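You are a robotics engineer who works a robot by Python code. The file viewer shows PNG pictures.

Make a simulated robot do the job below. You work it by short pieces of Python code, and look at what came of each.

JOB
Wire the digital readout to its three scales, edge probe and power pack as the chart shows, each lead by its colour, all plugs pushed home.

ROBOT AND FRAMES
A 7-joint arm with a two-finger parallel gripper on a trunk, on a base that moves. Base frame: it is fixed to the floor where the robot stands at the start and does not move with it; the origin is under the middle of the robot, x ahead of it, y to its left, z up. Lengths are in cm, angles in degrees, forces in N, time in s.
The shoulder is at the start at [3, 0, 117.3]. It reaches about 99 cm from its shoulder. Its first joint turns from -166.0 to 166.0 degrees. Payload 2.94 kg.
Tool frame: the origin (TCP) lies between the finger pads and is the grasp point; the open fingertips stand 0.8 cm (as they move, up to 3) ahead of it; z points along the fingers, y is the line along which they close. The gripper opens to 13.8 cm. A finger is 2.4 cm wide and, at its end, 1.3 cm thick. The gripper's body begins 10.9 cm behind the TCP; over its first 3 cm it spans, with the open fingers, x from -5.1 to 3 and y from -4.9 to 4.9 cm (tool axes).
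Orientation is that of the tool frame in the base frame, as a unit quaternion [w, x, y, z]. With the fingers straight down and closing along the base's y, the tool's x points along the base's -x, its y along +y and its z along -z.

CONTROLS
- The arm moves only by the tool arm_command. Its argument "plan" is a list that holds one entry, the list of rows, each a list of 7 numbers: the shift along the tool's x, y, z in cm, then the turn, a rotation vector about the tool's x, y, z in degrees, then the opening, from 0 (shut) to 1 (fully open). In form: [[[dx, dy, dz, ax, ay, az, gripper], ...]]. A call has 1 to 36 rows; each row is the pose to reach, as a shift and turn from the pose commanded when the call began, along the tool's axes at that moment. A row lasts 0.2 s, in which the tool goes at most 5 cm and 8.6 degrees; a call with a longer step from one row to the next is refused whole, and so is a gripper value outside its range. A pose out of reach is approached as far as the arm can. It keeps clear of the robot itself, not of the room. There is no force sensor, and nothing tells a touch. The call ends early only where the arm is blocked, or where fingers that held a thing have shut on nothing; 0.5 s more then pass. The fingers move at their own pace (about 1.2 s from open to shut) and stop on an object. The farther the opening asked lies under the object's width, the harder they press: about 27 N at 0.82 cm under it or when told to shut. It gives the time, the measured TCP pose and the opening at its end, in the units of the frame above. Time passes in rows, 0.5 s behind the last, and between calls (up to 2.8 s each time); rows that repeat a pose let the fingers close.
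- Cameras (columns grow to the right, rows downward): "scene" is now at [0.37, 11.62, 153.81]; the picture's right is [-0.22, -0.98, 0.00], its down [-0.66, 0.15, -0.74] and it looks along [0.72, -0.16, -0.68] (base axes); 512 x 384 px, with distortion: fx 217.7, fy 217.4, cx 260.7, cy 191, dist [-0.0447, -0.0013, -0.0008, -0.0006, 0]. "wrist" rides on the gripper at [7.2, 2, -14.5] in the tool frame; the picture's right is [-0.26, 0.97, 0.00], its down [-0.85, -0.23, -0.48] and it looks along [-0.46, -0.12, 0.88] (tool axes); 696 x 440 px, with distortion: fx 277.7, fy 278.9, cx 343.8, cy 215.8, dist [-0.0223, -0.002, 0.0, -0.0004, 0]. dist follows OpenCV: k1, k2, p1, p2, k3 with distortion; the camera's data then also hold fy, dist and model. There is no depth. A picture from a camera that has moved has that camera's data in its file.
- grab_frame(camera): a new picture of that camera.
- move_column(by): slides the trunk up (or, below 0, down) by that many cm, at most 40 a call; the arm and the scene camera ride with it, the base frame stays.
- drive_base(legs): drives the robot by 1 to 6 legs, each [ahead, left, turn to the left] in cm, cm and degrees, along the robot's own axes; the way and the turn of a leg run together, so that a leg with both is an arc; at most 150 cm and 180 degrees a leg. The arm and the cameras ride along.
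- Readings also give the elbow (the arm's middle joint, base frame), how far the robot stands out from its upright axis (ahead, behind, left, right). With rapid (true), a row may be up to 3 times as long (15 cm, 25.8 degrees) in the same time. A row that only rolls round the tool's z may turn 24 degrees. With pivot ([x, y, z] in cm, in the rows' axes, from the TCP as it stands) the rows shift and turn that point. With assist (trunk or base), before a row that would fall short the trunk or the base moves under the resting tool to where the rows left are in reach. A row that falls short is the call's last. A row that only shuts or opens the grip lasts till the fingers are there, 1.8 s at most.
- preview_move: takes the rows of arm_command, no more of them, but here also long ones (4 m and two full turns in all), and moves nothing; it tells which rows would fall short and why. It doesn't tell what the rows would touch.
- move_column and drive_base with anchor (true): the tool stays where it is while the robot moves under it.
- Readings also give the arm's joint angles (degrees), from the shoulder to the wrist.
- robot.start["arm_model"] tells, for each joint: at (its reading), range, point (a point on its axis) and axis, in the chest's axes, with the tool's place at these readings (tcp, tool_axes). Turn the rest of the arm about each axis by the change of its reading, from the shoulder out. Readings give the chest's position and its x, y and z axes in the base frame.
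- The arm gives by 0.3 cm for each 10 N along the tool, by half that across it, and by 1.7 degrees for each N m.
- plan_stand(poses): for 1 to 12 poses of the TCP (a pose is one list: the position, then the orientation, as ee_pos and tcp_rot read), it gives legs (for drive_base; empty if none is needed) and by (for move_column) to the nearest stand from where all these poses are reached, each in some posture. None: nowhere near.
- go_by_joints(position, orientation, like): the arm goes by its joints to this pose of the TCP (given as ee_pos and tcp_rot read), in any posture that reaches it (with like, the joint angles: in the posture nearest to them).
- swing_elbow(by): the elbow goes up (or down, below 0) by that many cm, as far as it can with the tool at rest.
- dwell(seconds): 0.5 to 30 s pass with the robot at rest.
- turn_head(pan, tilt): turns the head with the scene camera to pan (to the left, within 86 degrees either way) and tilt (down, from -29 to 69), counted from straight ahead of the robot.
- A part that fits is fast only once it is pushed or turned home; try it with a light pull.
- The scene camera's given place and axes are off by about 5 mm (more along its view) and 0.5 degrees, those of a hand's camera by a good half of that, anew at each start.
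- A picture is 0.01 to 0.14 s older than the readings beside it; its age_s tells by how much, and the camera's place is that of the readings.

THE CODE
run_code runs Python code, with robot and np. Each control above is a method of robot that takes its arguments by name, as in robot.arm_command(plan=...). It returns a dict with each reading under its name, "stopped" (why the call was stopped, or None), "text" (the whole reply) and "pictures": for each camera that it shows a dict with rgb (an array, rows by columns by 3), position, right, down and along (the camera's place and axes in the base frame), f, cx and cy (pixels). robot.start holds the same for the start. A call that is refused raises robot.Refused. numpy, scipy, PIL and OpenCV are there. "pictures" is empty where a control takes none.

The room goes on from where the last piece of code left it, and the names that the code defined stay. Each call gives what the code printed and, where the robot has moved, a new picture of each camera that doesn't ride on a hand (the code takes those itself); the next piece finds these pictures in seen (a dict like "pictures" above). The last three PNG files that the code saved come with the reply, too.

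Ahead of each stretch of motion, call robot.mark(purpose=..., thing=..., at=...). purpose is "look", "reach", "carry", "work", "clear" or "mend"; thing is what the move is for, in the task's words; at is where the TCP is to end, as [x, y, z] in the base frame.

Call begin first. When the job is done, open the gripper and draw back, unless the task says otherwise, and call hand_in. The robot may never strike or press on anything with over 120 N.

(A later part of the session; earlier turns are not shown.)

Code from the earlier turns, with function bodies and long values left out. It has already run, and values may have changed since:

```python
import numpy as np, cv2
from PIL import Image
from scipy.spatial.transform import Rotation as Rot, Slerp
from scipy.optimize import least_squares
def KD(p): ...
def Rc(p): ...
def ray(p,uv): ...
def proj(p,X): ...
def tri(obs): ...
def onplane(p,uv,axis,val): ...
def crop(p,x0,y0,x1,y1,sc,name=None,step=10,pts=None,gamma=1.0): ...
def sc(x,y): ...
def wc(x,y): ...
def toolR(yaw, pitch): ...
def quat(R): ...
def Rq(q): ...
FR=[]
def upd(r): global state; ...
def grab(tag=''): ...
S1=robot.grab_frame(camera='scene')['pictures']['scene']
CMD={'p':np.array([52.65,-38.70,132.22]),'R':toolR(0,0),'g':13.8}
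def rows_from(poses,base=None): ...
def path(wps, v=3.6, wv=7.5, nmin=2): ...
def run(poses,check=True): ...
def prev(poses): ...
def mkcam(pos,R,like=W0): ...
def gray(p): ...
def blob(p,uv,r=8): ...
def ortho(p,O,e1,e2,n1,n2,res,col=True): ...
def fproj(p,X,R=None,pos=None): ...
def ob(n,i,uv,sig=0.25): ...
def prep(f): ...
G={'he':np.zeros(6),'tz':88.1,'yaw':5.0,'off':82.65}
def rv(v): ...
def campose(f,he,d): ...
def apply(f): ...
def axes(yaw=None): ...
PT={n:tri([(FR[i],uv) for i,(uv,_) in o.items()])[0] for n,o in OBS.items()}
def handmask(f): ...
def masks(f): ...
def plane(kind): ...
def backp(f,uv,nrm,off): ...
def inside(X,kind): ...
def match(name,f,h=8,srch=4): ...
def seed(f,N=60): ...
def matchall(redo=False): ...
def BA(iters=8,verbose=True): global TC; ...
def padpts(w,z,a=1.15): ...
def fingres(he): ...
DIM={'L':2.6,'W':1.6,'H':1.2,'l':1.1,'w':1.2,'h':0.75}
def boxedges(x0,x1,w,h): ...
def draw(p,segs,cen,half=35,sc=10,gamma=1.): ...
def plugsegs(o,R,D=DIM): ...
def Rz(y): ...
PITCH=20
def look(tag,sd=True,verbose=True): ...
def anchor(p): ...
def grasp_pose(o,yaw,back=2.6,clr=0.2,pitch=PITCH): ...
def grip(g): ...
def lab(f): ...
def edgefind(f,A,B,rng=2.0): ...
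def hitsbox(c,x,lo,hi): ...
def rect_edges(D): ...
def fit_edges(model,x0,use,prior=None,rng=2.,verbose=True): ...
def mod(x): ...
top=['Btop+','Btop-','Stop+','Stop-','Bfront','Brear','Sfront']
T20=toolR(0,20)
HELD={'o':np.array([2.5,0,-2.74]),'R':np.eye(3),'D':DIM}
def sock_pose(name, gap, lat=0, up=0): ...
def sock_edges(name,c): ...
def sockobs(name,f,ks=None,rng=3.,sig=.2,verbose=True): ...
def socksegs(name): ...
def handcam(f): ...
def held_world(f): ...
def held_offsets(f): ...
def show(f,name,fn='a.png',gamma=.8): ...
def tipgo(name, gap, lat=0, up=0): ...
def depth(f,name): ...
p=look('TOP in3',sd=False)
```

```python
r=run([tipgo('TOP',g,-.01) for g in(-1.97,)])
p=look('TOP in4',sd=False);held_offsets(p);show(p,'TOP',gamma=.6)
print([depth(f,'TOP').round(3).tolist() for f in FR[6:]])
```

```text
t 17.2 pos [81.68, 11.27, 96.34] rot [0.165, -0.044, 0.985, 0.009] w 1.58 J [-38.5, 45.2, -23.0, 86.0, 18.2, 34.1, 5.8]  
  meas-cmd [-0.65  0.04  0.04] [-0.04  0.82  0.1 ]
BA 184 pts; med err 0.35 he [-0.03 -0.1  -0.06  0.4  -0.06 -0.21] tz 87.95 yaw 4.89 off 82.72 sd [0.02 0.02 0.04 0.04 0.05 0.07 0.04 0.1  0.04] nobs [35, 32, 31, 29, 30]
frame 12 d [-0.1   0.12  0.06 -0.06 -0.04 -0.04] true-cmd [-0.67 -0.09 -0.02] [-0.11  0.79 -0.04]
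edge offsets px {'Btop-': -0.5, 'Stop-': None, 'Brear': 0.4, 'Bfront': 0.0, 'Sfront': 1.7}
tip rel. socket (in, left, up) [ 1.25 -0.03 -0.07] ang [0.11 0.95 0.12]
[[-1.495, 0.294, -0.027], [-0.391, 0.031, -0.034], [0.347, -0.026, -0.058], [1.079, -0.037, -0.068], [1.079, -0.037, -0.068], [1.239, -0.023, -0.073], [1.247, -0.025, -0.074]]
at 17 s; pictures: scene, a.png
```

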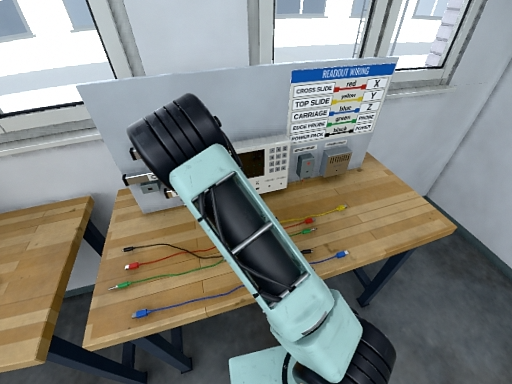

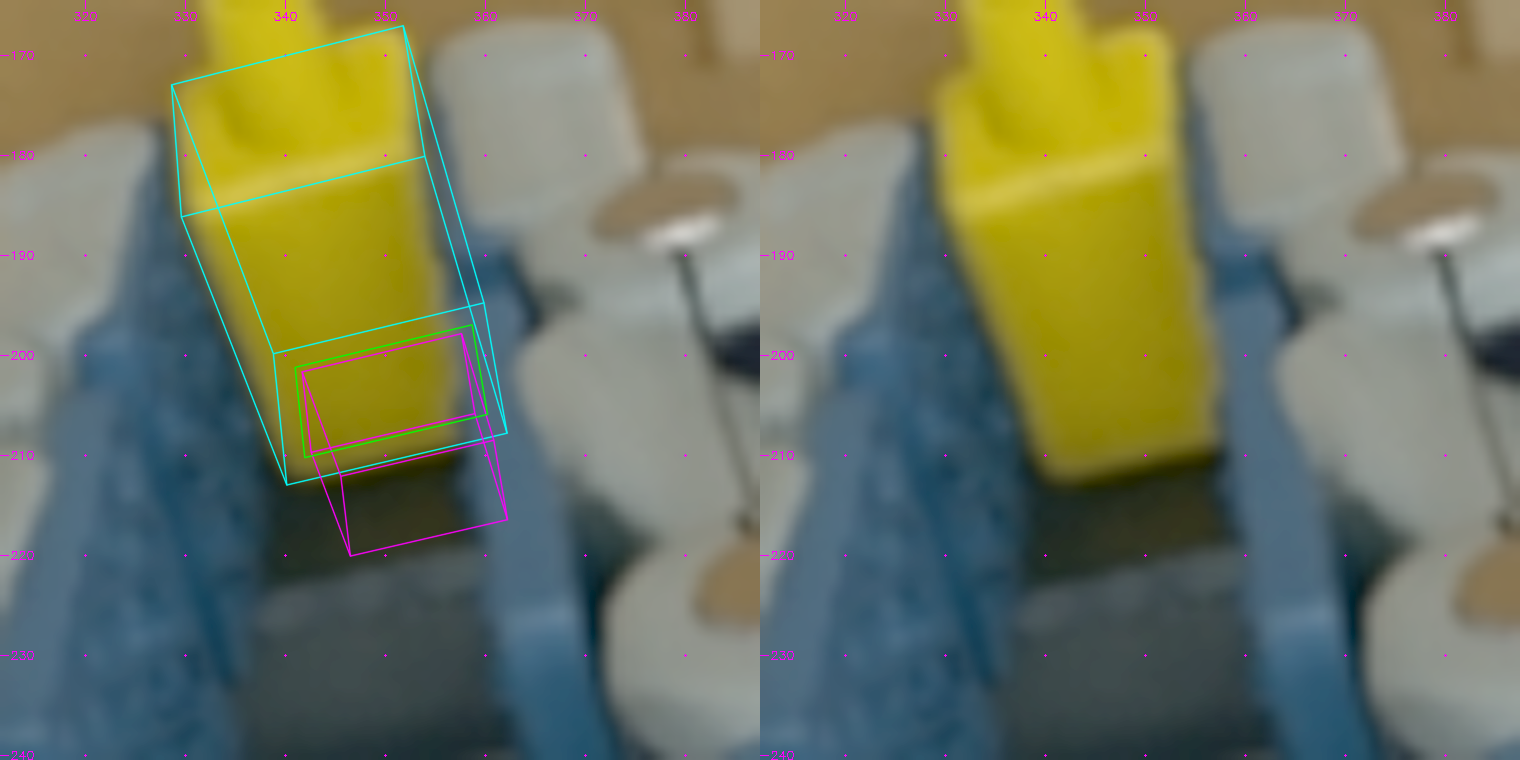

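```python
robot.mark(purpose='work',thing='light pull on the yellow plug in TOP SLIDE',at=tipgo('TOP',-1.08)[0].tolist())
r=run([tipgo('TOP',g,-.01,-.03) for g in(-1.4,-1.08)])
p=look('TOP pull',sd=False);held_offsets(p);show(p,'TOP',gamma=.6)
print([depth(f,'TOP').round(3).tolist() for f in FR[6:]])
S=robot.grab_frame(camera='scene')['pictures']['scene'];crop(S,280,185,370,265,10,'s.png');
```

```text
t 18.4 pos [81.61, 11.27, 96.27] rot [0.176, -0.044, 0.983, 0.01] w 1.58 J [-39.2, 44.3, -23.1, 88.2, 18.1, 31.5, 6.0]  
  meas-cmd [0.15 0.13 0.  ] [ 0.13 -0.46  0.12]
BA 184 pts; med err 0.36 he [-0.03 -0.09 -0.06  0.4  -0.06 -0.19] tz 87.95 yaw 4.88 off 82.73 sd [0.02 0.02 0.04 0.04 0.05 0.07 0.04 0.1  0.04] nobs [32, 31, 29, 30, 31]
frame 13 d [-0.06  0.03 -0.01  0.03  0.02 -0.04] true-cmd [ 0.15  0.   -0.06] [ 0.05 -0.5  -0.07]
edge offsets px {'Btop-': -0.5, 'Stop-': None, 'Brear': 0.6, 'Bfront': 0.1, 'Sfront': 2.2}
tip rel. socket (in, left, up) [ 1.25 -0.02 -0.06] ang [ 0.16 -0.35  0.1 ]
[[-1.493, 0.295, -0.028], [-0.39, 0.032, -0.035], [0.349, -0.025, -0.06], [1.081, -0.036, -0.07], [1.081, -0.036, -0.069], [1.241, -0.022, -0.075], [1.249, -0.024, -0.076], [1.249, -0.021, -0.064]]
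at 18 s; pictures: scene, a.png, s.png
```

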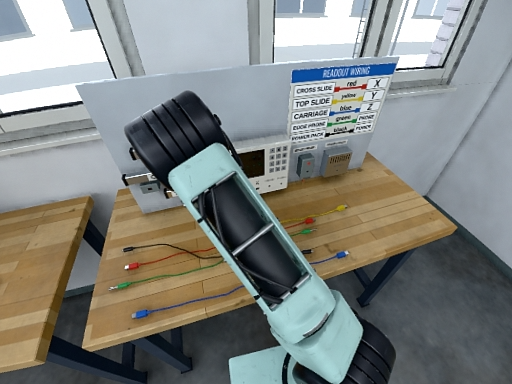

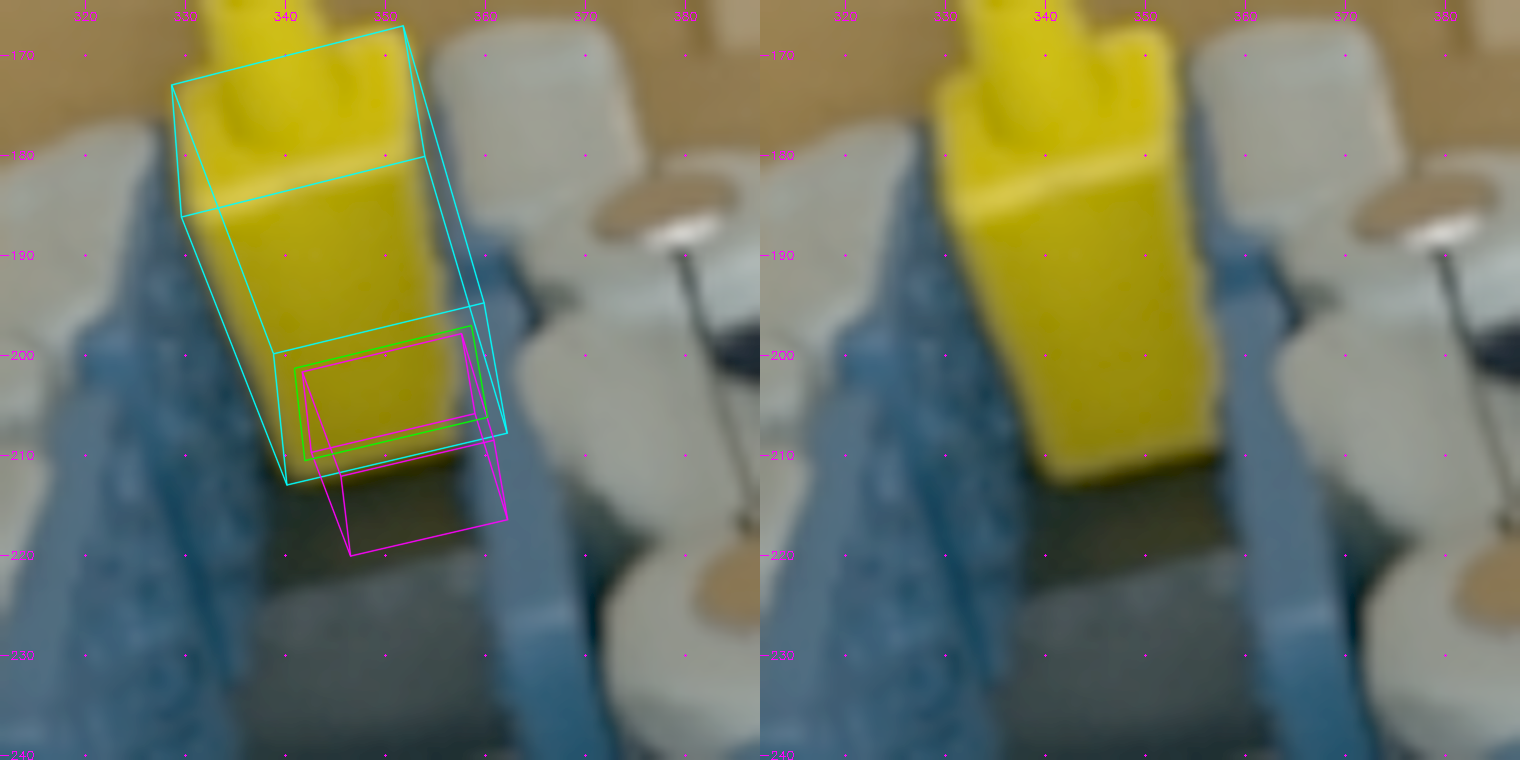

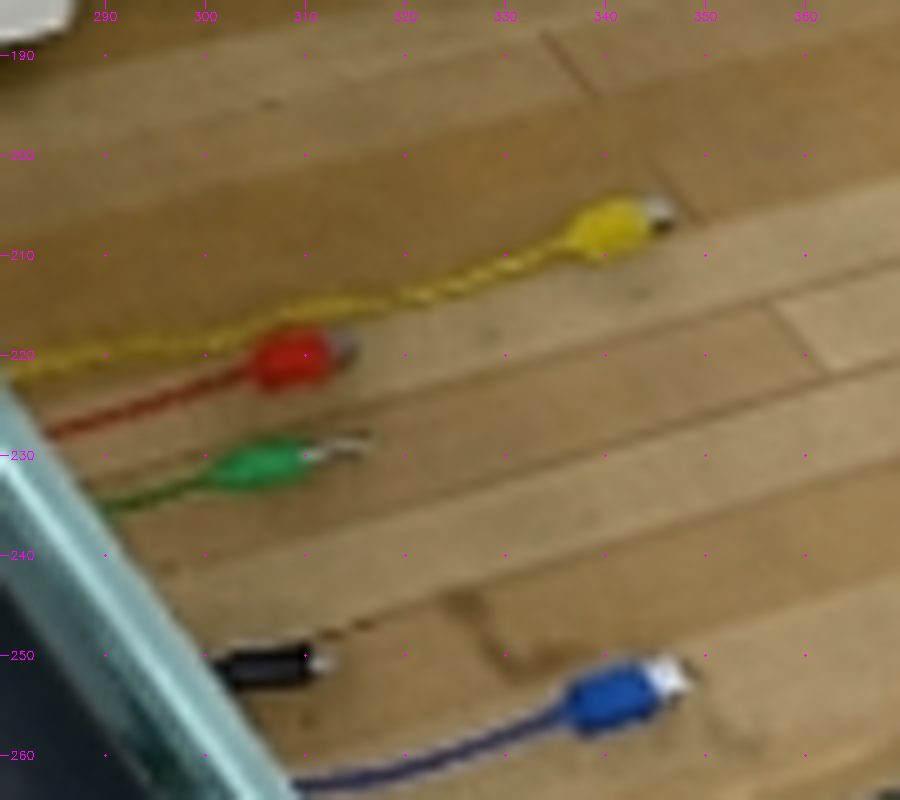

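```python
def s3(x,y): return (60+(x+.5)/3-.5,20+(y+.5)/3-.5)
sobs=[(PT[n],blob(S1,s3(*uv),4)) for n,uv in dict(X=(518,522),Y=(555,513),Z=(592,505),PROBE=(628,498),POWER=(664,491),EDGE=(743,455),PACK=(830,450),CROSS=(310,428),CARR=(270,506),TOP=(415,536)).items()]
z=G['tz']+.66
sobs+=[(onplane(FR[2],(423.5,123.7),2,z),s3(591,621)),(onplane(FR[2],(256.5,106.3),2,z),s3(747,601))]
sobs+=[(onplane(FR[1],wc(731,188),2,z),s3(845,703)),(onplane(FR[0],wc(1268,188),2,z),s3(247,881)),(onplane(FR[0],wc(1285,328),2,z),s3(220,737)),(onplane(FR[0],wc(455,593),2,z),s3(998,517))]
sol=least_squares(lambda x:np.r_[np.concatenate([fproj(S1,X,rv(x[3:])@Rc(S1),S1['position']+x[:3])[0]-uv for X,uv in sobs])/.3,x/.8],np.zeros(6));SC=sol.x;print(SC,(sol.fun*.3).round(1))
def scene():
    S=robot.grab_frame(camera='scene')['pictures']['scene'];dz=S['position'][2]-S1['position'][2]
    c=mkcam(S1['position']+SC[:3]+[0,0,dz if abs(dz)>.25 else 0],rv(SC[3:])@Rc(S1),S1);c['rgb']=S['rgb'];return c
S=scene();a=onplane(S,(336,208.6),2,z);b=onplane(S,(346.3,205.7),2,z);print(a,b,np.degrees(np.arctan2(*(b-a)[[1,0]])))
def hover(c,yaw,d=8.5): R=toolR(yaw,PITCH);return np.array(c)-R[:,2]*d,R
q,Rg=hover(onplane(S,(340.3,207.3),2,z),-80)
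c=CMD['p'];Rn=CMD['R']
prev(path([(c-Rn[:,2]*5,None,3.2),([72,-15,103],toolR(-40,20),3.2),(q,Rg,3.2)]));print(q)
```

```text
[ 0.5   0.78  0.24  0.16  0.16 -0.19] [ 0.4 -0.1  0.3 -0.   0.4 -0.   0.3  0.1  0.1 -0.1 -0.  -0.  -0.1 -0.1  0.3 -0.1  0.2  0.   0.3  0.  -0.3  0.2  0.3  0.3 -0.9 -0.1 -0.7  0.1 -0.1  0.4 -0.1
 -0.8  0.2  0.3  0.1  0.1  0.1 -0.1]
[ 70.67 -42.59  88.61] [ 71.18 -47.55  88.61] -84.14018625404505
20 every row is in reach
[ 70.43 -41.8   96.6 ]
at 18 s; pictures: scene
```

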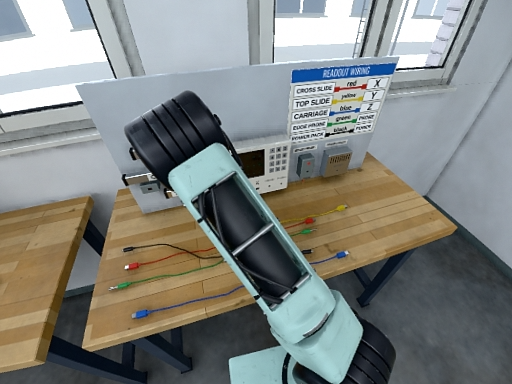

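```python
def release(thing,back=4.5,up=5.5,g=3.2):
    n_,l_,u_=axes();c=CMD['p'].copy();e=c-n_*back+u_*up
    robot.mark(purpose='clear',thing=thing,at=e.tolist())
    return run([(c,CMD['R'],g)]+[(a,b,g) for a,b,_ in path([(c-n_*.9+u_*2,None,g),(e,None,g)],v=3.)])
r=release('yellow plug in TOP SLIDE')
p=look('TOP released');a=draw(p,plugsegs(PT['TOP'],Rz(G['yaw'])),PT['TOP'],gamma=.8)
q,Rg=hover(onplane(S,(340.3,207.3),2,z),-84)
robot.mark(purpose='reach',thing='yellow lead, second plug',at=[70.8,-43.5,91.3])
r=run(path([(q,Rg,3.2)]))
p=look('yelR hover')
crop(p,0,0,696,440,2,'w.png',step=50)
Image.fromarray(np.hstack([a,draw(p,[],[70.9,-44.7,z],gamma=.8)])).save('a.png')
```

```text
t 21.1 pos [76.96, 10.76, 101.75] rot [0.173, -0.043, 0.984, 0.01] w 3.21 J [-44.3, 34.0, -26.2, 96.6, 14.7, 33.8, 8.6]  
  meas-cmd [-0.01  0.01 -0.02] [ 0.13 -0.1   0.  ]
BA 216 pts; med err 0.37 he [-0.03 -0.1  -0.06  0.39 -0.06 -0.21] tz 87.95 yaw 4.90 off 82.72 sd [0.02 0.02 0.04 0.04 0.04 0.06 0.04 0.1  0.04] nobs [44, 41, 42, 42, 83]
frame 14 d [ 0.02  0.1  -0.01  0.    0.05  0.12] true-cmd [ 0.   -0.03 -0.07] [ 0.18 -0.07 -0.05]
t 25.0 pos [70.32, -41.58, 96.43] rot [0.128, 0.66, 0.731, -0.115] w 3.21 J [-11.3, 49.3, -50.3, 95.8, 29.3, 40.3, 39.3]  
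  meas-cmd [-0.31  0.19 -0.17] [ 0.18 -0.03 -0.15]
BA 237 pts; med err 0.37 he [-0.03 -0.09 -0.06  0.39 -0.05 -0.19] tz 87.96 yaw 4.88 off 82.72 sd [0.02 0.02 0.04 0.04 0.04 0.05 0.04 0.09 0.04] nobs [41, 42, 42, 83, 41]
frame 15 d [ 0.03 -0.   -0.03  0.02 -0.02 -0.01] true-cmd [-0.26  0.16 -0.24] [ 0.05  0.1  -0.23]
at 25 s; pictures: scene, w.png, a.png
```

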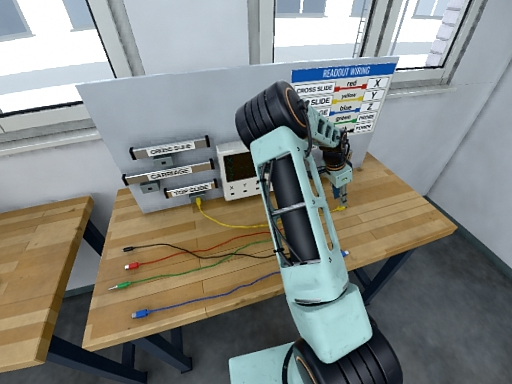

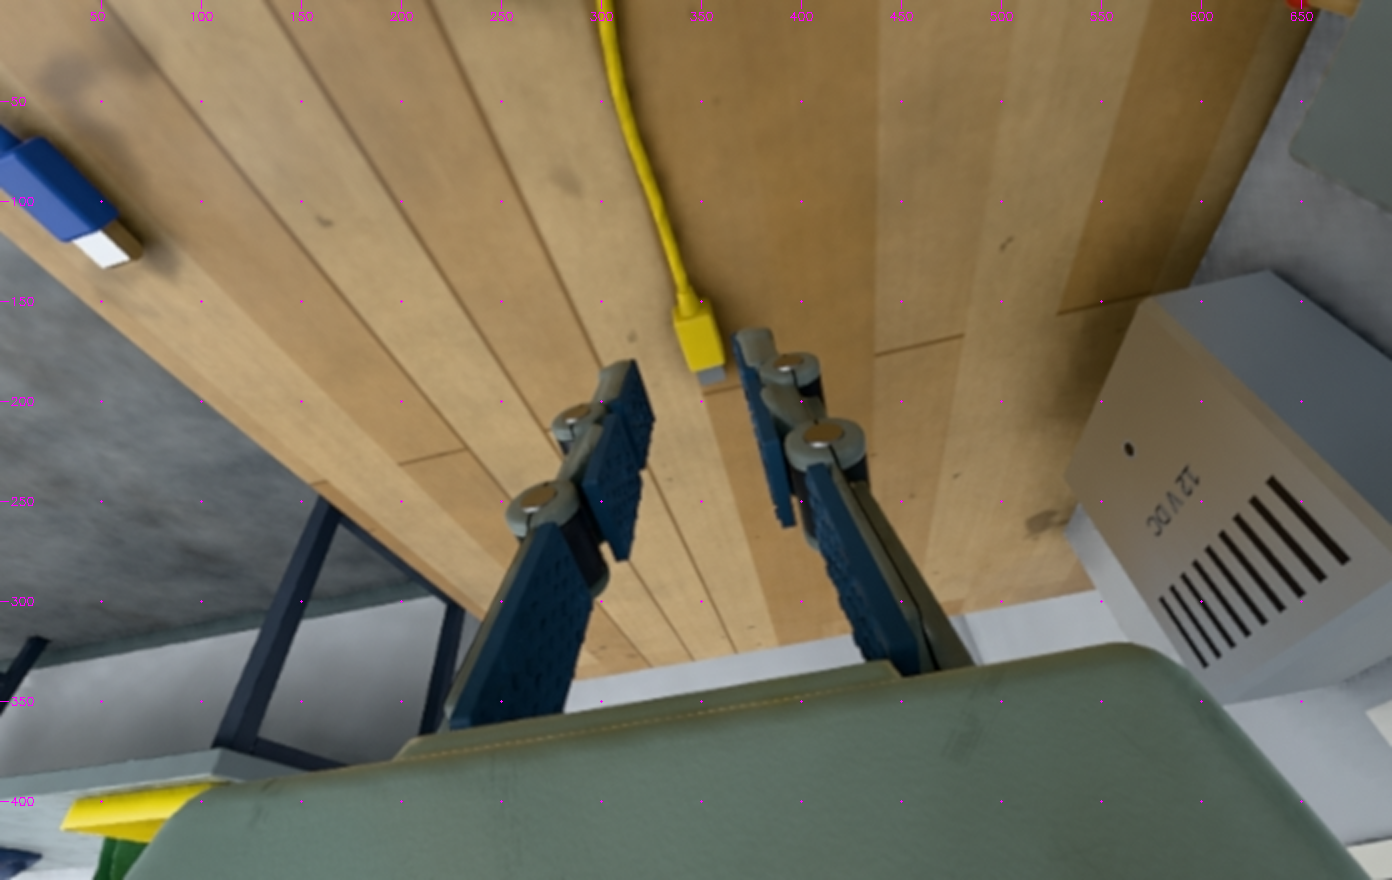

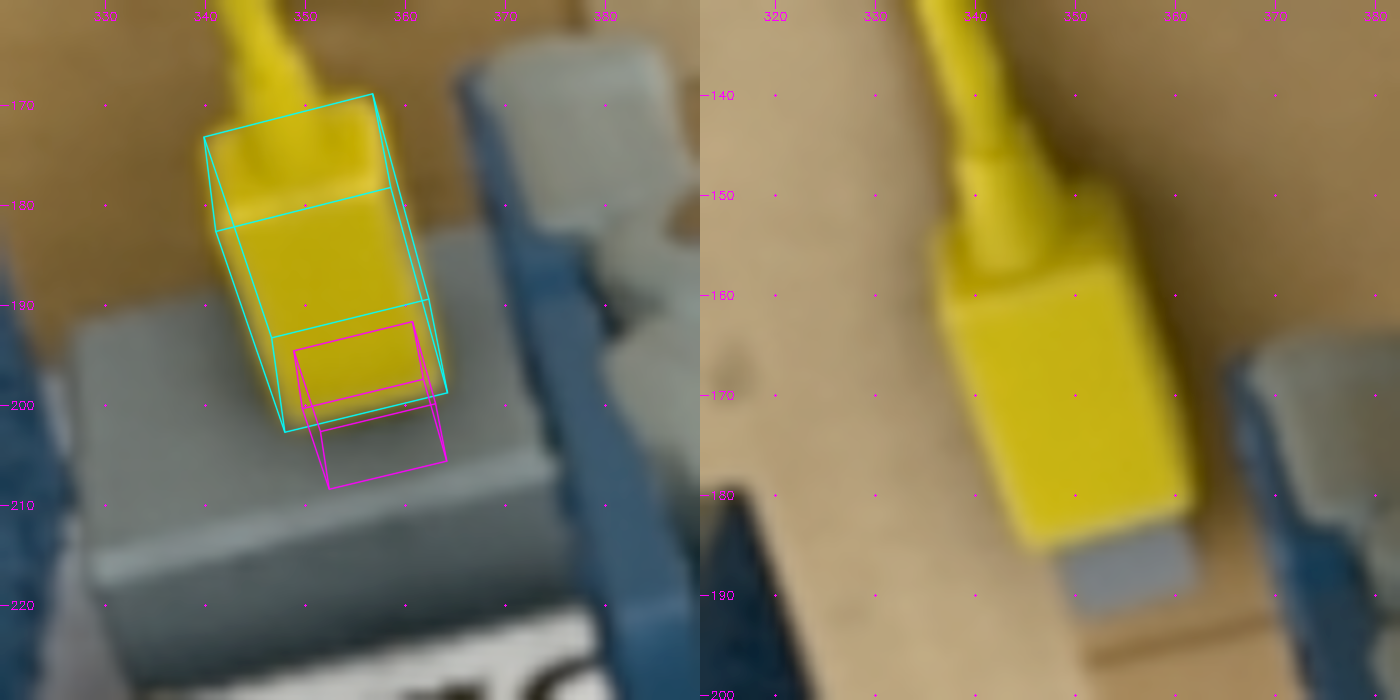

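```python
def fit_lying(frames,uv_rear,uv_front,ks=None):
    f=frames[0];zt=G['tz']+DIM['H'];a=onplane(f,uv_rear,2,zt);b=onplane(f,uv_front,2,zt)
    return refit_lying(frames,b,np.degrees(np.arctan2(*(b-a)[[1,0]])),ks)
def refit_lying(frames,o,yaw,ks=None):
    def mod(x):
        o=np.array([x[0],x[1],G['tz']+DIM['H']/2]);R=Rz(x[2]);return {k:o+v@R.T for k,v in rect_edges(DIM).items()}
    x=fit_edges(mod,[o[0],o[1],yaw],[(f,ks or top) for f in frames],[.5,.5,8])
    return np.array([x[0],x[1],G['tz']+DIM['H']/2]),x[2]
p=FR[15]
ob('PACK',15,blob(p,wc(1129,449),8));BA(3)
o,yw=fit_lying([p],(345.5,159),(353.5,183.5))
Image.fromarray(np.hstack([draw(p,plugsegs(o,Rz(yw)),o),draw(p,socksegs('PACK'),PT['PACK'])])).save('a.png');print(PT['PACK'])
```

```text
BA 237 pts; med err 0.39 he [-0.03 -0.09 -0.06  0.39 -0.05 -0.19] tz 87.96 yaw 4.88 off 82.72 sd [0.02 0.02 0.04 0.04 0.04 0.05 0.04 0.09 0.04] nobs [41, 42, 42, 83, 42]
fit [71.091, -46.112, -83.491] sd [0.02 0.03 0.79] 
  [(15, 'Btop+', 0.21), (15, 'Btop-', -0.19), (15, 'Stop+', 0.14), (15, 'Stop-', -0.16), (15, 'Bfront', -0.14), (15, 'Brear', 1.07), (15, 'Sfront', -0.25)]
[ 88.41 -50.45  93.95]
at 25 s; pictures: a.png
```

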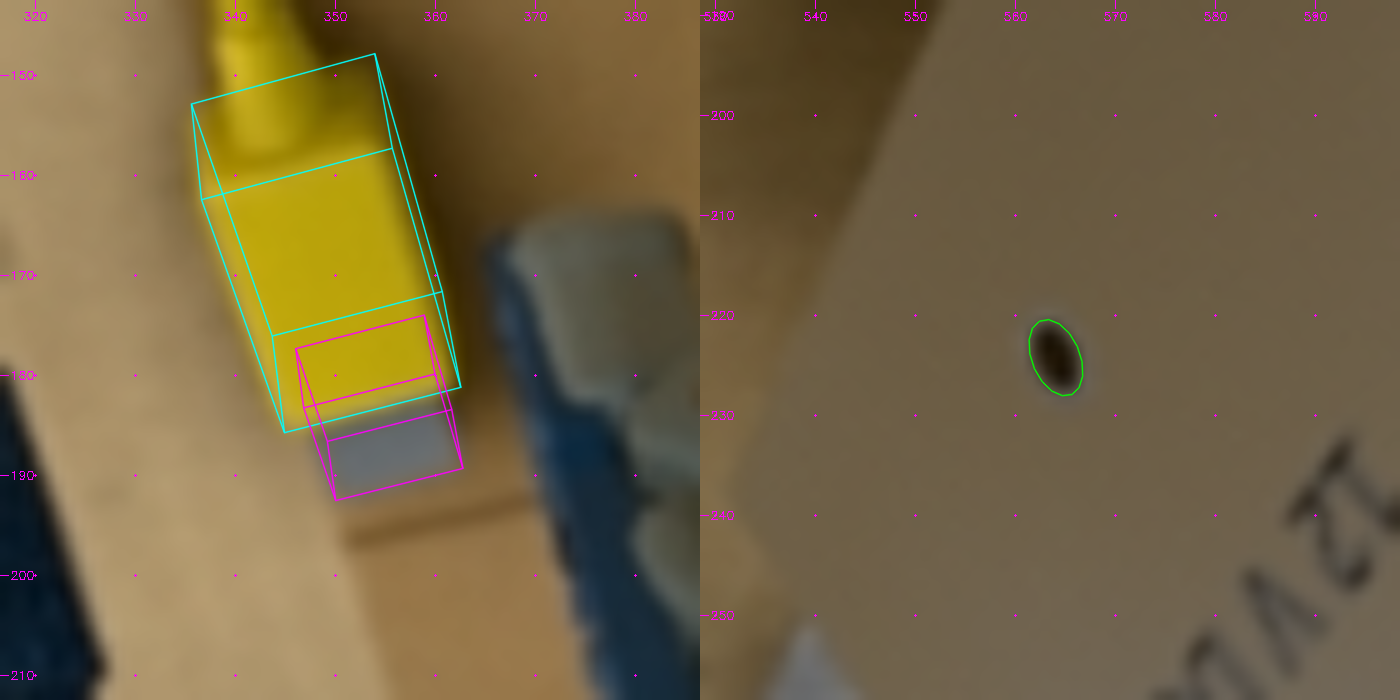

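```python
def pick(o,yw,thing,g=2.8,back=2.6,clr=.2,lat=0,close=True):
    anchor(FR[-1]);q,Rg=grasp_pose(o,yw,back,clr);q=q+Rz(yw)[:,1]*lat
    robot.mark(purpose='reach',thing=thing,at=q.tolist())
    pl=path([(q+[0,0,2.]-Rz(yw)[:,0]*.3,Rg,g),(q,Rg,g)],v=1.8,wv=5)
    return run(pl+([(q,Rg,0)] if close else []))
def fit_held(f,oz=None,x0=None,rng=2.):
    c=handcam(f)
    if oz is not None:   # still lying on the bench: height and pitch are known
        RH=f['tR']@T20.T;pit=np.degrees(np.arcsin(RH[2,0]));HELD['R']=rv([0,pit,0]);HELD['o']=np.array([x0,0,oz-f['tp'][2]-RH[2,0]*x0])
    def mod(x): return {k:np.array([x[0],x[1],HELD['o'][2]])+v@HELD['R'].T for k,v in rect_edges(DIM).items()}
    x=fit_edges(mod,HELD['o'][:2].copy(),[(c,['Btop-','Stop-','Bfront','Sfront'])],[.3,.015],rng)
    HELD['o'][:2]=x;print('HELD',HELD['o'],Rot.from_matrix(HELD['R']).as_rotvec(degrees=True))
def after_pick(o,yw,tag):
    p=look(tag,sd=False);HELD['D']=DIM
    fit_held(p,o[2],(o-p['tp'])@Rz(yw)[:,0]);held_offsets(p);show(p,None);return p
r=pick(o,yw,'yellow lead, second plug')
p=after_pick(o,yw,'yelR held')
```

```text
t 26.9 pos [71.0, -43.45, 91.39] rot [0.132, 0.657, 0.733, -0.114] w 1.65 J [-6.2, 54.1, -45.5, 94.0, 32.1, 35.2, 36.9]  
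  meas-cmd [0.2  0.08 0.  ] [-0.05 -0.37 -0.19]
BA 245 pts; med err 0.38 he [-0.03 -0.08 -0.06  0.4  -0.06 -0.17] tz 87.96 yaw 4.87 off 82.72 sd [0.02 0.02 0.03 0.04 0.04 0.05 0.04 0.09 0.03] nobs [42, 42, 83, 48, 43]
frame 16 d [ 0.03 -0.01 -0.01 -0.07 -0.04 -0.11] true-cmd [0.02 0.01 0.06] [-0.08 -0.32 -0.23]
fit [2.586, 0.009] sd [0.02 0.01] 
  [(16, 'Btop-', 0.6), (16, 'Stop-', -0.1), (16, 'Bfront', 0.0), (16, 'Sfront', 0.0)]
HELD [ 2.59  0.01 -2.83] [0.   0.11 0.  ]
edge offsets px {'Btop-': -0.6, 'Stop-': 0.1, 'Brear': 1.0, 'Bfront': 0.0, 'Sfront': 0.0}
at 27 s; pictures: scene, a.png
```

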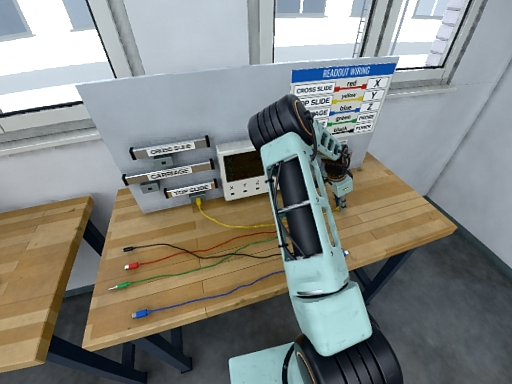

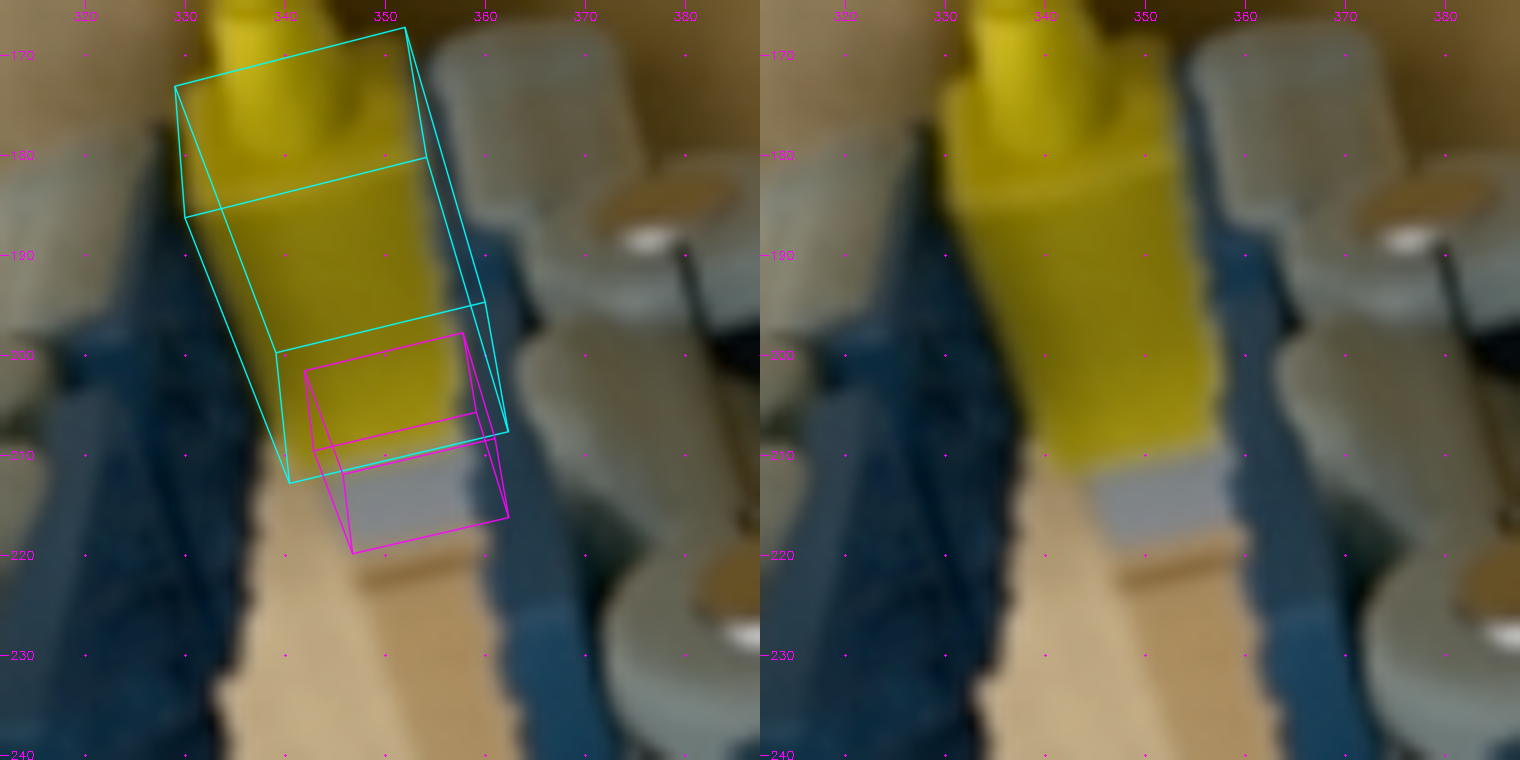

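```python
anchor(FR[-1])
q,Rs=sock_pose('Y',1.0,0,0)
robot.mark(purpose='carry',thing='yellow plug to the readout Y socket',at=q.tolist())
c=CMD['p']
pl=path([(c+[.6,.2,2.5],toolR(-78,20),None),([78,-38.5,96],toolR(-25,20),None),([78.5,-25,96.8],toolR(5,20),None),(q,Rs,None)])
if 'every row' in prev(pl):
    r=run(pl); p=look('Y pre')
    crop(p,0,0,696,440,2,'w.png',step=50);held_offsets(p);show(p,'Y')
```

```text
19 every row is in reach
t 31.1 pos [78.88, -7.85, 96.97] rot [0.173, -0.044, 0.984, 0.01] w 1.65 J [-12.9, 33.0, -12.0, 104.6, 17.9, 23.8, -16.3]  
  meas-cmd [-0.03  0.08 -0.01] [0.24 0.18 0.3 ]
BA 274 pts; med err 0.38 he [-0.03 -0.08 -0.06  0.42 -0.06 -0.17] tz 87.96 yaw 4.88 off 82.72 sd [0.02 0.02 0.03 0.03 0.04 0.05 0.04 0.08 0.03] nobs [50, 101, 49, 44, 68]
frame 17 d [-0.02  0.03  0.06 -0.11 -0.02 -0.05] true-cmd [-0.04 -0.07  0.05] [0.16 0.13 0.12]
edge offsets px {'Btop-': -0.7, 'Stop-': None, 'Brear': 1.0, 'Bfront': -0.3, 'Sfront': 0.4}
tip rel. socket (in, left, up) [-1.05 -0.04  0.04] ang [0.17 0.12 0.11]
at 31 s; pictures: scene, w.png, a.png
```

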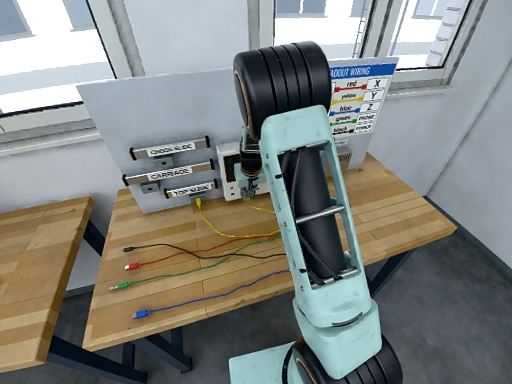

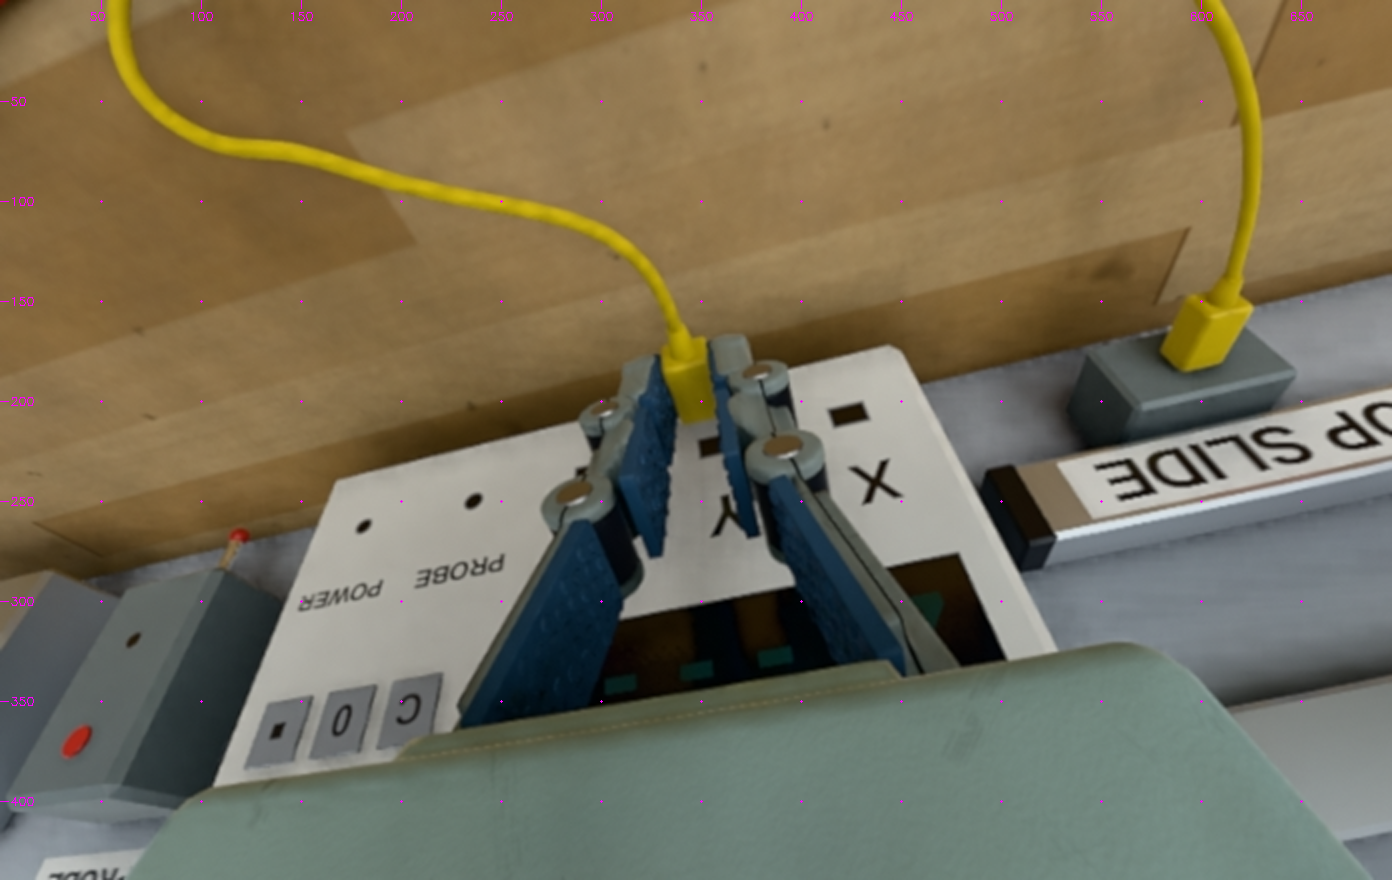

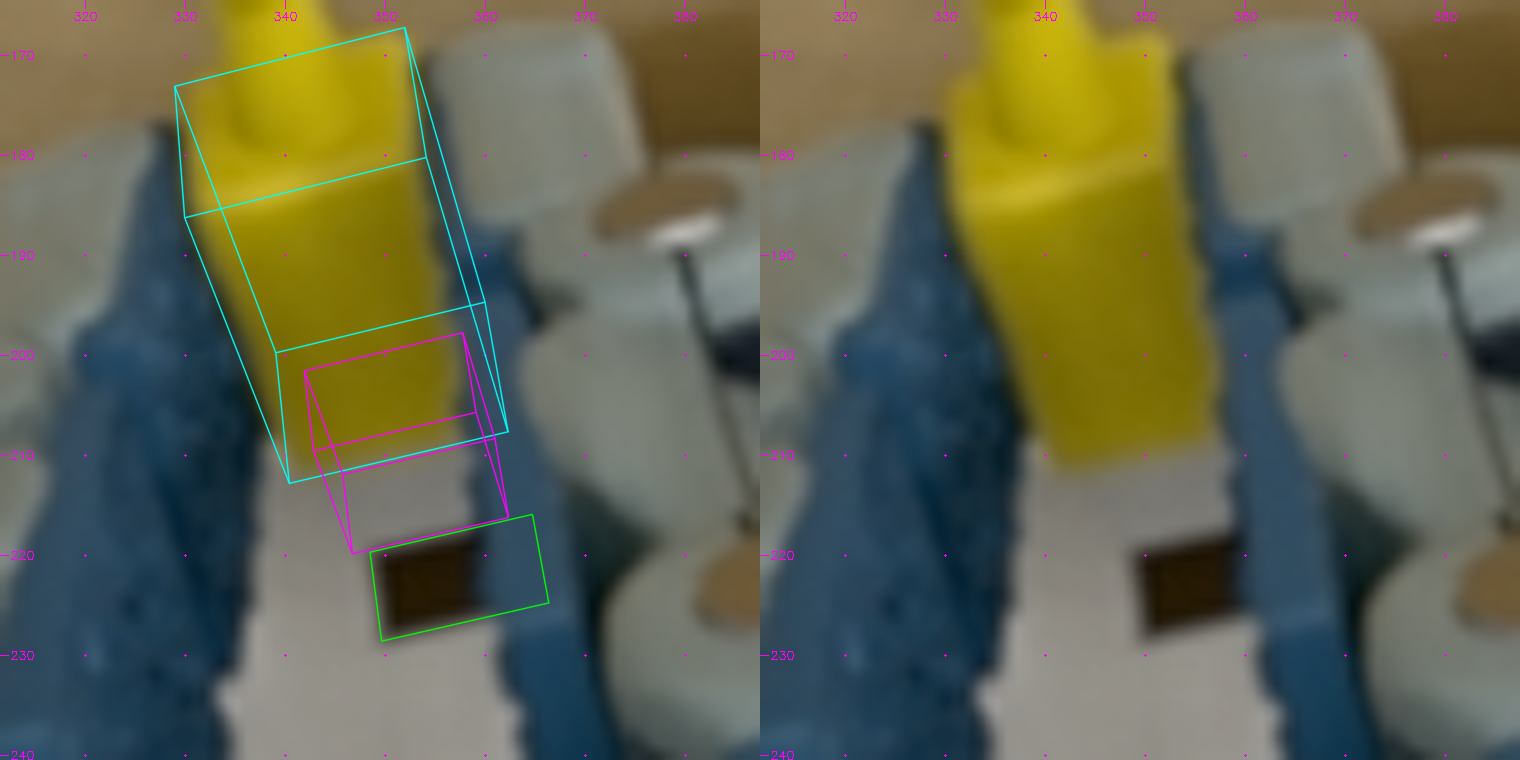

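```python
p=FR[17]
for n in('X','PROBE','POWER','EDGE'): sockobs(n,p)
BA(3)
def insert(name,thing,lat=0,up=0,over=.78,first=.55):
    anchor(FR[-1]);l=HELD['D']['l'];d0=depth(FR[-1],name)[0]
    robot.mark(purpose='work',thing='push '+thing+' home',at=tipgo(name,-l)[0].tolist())
    ds=np.linspace(d0,-.2,max(2,int(np.ceil((-.2-d0)/.5))+1))[1:].tolist()+np.linspace(-.2,first,3)[1:].tolist()
    r=run([tipgo(name,-d,lat,up) for d in ds]);p=look(name+' in1',sd=False,verbose=False);d=depth(p,name);print('entered',d)
    eo=held_offsets(p)
    if r['stopped'] or d[0]<first-.32 or eo['Bfront'] is None or abs(eo['Bfront'])>1.2: show(p,name,gamma=.6);print('NOT IN');return False
    return press(name,thing,lat,up,over,first)
def press(name,thing,lat,up,over,first):
    l=HELD['D']['l']
    ds=np.linspace(first,l+over,int(np.ceil((l+over-first)/.4))+1)[1:]
    r=run([tipgo(name,-d,lat,up) for d in ds]);p=look(name+' in2',sd=False,verbose=False);d=depth(p,name);print('pressed',d);held_offsets(p)
    if r['stopped'] or d[0]<l-.05: show(p,name,gamma=.6);print('NOT HOME');return False
    return pull(name,thing,d)
def pull(name,thing,d,by=.16):
    robot.mark(purpose='work',thing='light pull on '+thing,at=tipgo(name,-d[0])[0].tolist())
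    r=run([tipgo(name,-x,d[1],d[2]) for x in(d[0]+.2,d[0]-by)]);p=look(name+' pull',sd=False,verbose=False);d2=depth(p,name);print('pulled',d2);held_offsets(p);show(p,name,gamma=.6)
    return d2[0]>d[0]-.05
print(depth(p,'Y'))
ok=insert('Y','the yellow plug in the Y socket');print(ok)
```

```text
fit [0.015, -0.007] sd [0.02 0.02] 
  [(17, 'top', 0.14), (17, 'bot', -0.15), (17, '-', 0.2), (17, '+', -0.2)]
fit [0.017, 0.003] sd [0.02 0.03] 
  [(17, 0, -0.25), (17, 45, -0.36), (17, 90, -0.25), (17, 135, -0.31), (17, 180, -0.25), (17, 225, -0.34), (17, 270, -0.35), (17, 315, -0.29)]
fit [0.028, 0.008] sd [0.02 0.02] 
  [(17, 0, -0.2), (17, 45, -0.31), (17, 90, -0.22), (17, 135, -0.31), (17, 180, -0.2), (17, 225, -0.29), (17, 270, -0.29), (17, 315, -0.29)]
fit [0.032, -0.011] sd [0.05 0.04] 
  [(17, 0, -0.41), (17, 45, -0.41), (17, 90, -0.4), (17, 135, -0.58), (17, 180, -0.39), (17, 225, -0.49), (17, 270, -0.5), (17, 315, -0.52)]
BA 274 pts; med err 0.39 he [-0.03 -0.08 -0.06  0.41 -0.06 -0.17] tz 87.96 yaw 4.90 off 82.71 sd [0.02 0.02 0.03 0.03 0.04 0.05 0.04 0.07 0.03] nobs [50, 101, 49, 44, 72]
[-1.05 -0.04  0.04]
t 32.2 pos [80.27, -7.73, 96.83] rot [0.17, -0.044, 0.984, 0.011] w 1.61 J [-12.6, 34.9, -11.9, 101.2, 17.8, 25.8, -16.0]  
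  meas-cmd [-0.19  0.09 -0.16] [0.17 0.41 0.2 ]
frame 18 d [ 0.08 -0.    0.04  0.01 -0.    0.02] true-cmd [-0.26 -0.04 -0.03] [0.15 0.33 0.12]
entered [ 0.28 -0.   -0.05]
edge offsets px {'Btop-': -0.8, 'Stop-': -0.6, 'Brear': 1.0, 'Bfront': -0.1, 'Sfront': None}
t 33.2 pos [81.21, -7.69, 96.87] rot [0.166, -0.044, 0.985, 0.011] w 1.61 J [-12.8, 36.5, -12.3, 98.2, 17.5, 27.8, -15.3]  
  meas-cmd [-0.65  0.01 -0.12] [0.15 0.88 0.2 ]
frame 19 d [ 0.02 -0.04 -0.03  0.03  0.05  0.  ] true-cmd [-0.72 -0.07  0.  ] [0.09 0.86 0.05]
pressed [ 1.2  -0.   -0.06]
edge offsets px {'Btop-': -0.8, 'Stop-': None, 'Brear': 1.2, 'Bfront': 0.0, 'Sfront': None}
t 33.9 pos [81.1, -7.61, 96.95] rot [0.176, -0.044, 0.983, 0.008] w 1.61 J [-13.0, 35.6, -12.2, 100.0, 17.5, 25.6, -15.4]  
  meas-cmd [0.16 0.17 0.02] [-0.14 -0.31  0.14]
frame 20 d [-0.06  0.02 -0.07  0.04 -0.01  0.03] true-cmd [0.16 0.01 0.  ] [-0.13 -0.2   0.08]
pulled [ 1.21 -0.01 -0.05]
edge offsets px {'Btop-': -0.8, 'Stop-': None, 'Brear': 0.9, 'Bfront': 0.0, 'Sfront': None}
tip rel. socket (in, left, up) [ 1.21 -0.01 -0.05] ang [ 0.03 -0.08  0.16]
True
at 34 s; pictures: scene, a.png
```

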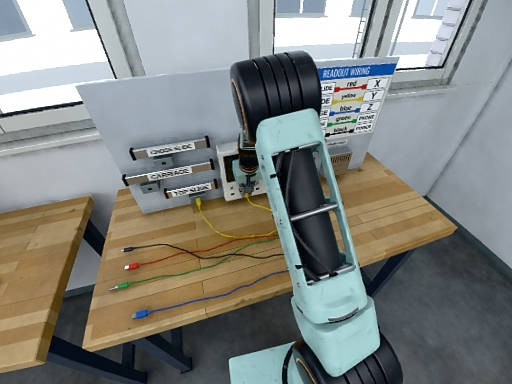

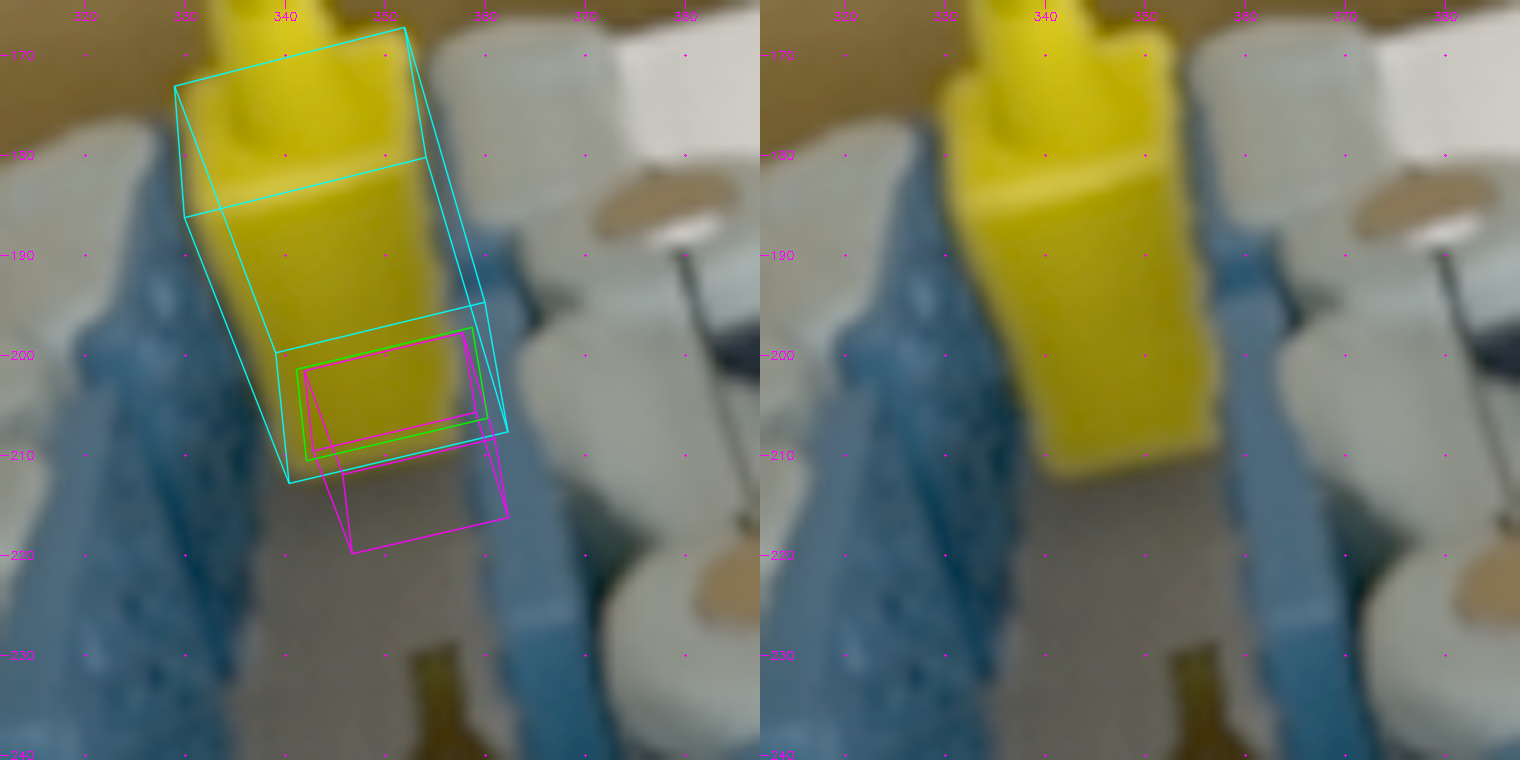

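```python
r=release('yellow plug in Y')
p=look('Y released');Image.fromarray(draw(p,plugsegs(PT['Y'],Rz(G['yaw'])),PT['Y'],gamma=.8)).save('a.png')
crop(p,0,0,696,440,2,'w.png',step=50)
S=scene();crop(S,100,170,400,330,4,'s.png',step=20);
```

```text
t 35.8 pos [76.42, -8.26, 102.43] rot [0.173, -0.045, 0.984, 0.01] w 3.23 J [-15.4, 24.6, -14.7, 108.1, 14.6, 28.8, -13.6]  
  meas-cmd [-0.04 -0.1  -0.  ] [0.05 0.06 0.29]
BA 303 pts; med err 0.41 he [-0.04 -0.07 -0.06  0.42 -0.04 -0.17] tz 87.97 yaw 4.91 off 82.70 sd [0.02 0.02 0.03 0.03 0.03 0.05 0.04 0.07 0.03] nobs [90, 76, 70, 69, 99]
frame 21 d [-0.06  0.01 -0.07  0.   -0.   -0.07] true-cmd [-0.07 -0.06  0.02] [-0.03  0.04  0.12]
at 36 s; pictures: scene, a.png, w.png, s.png
```

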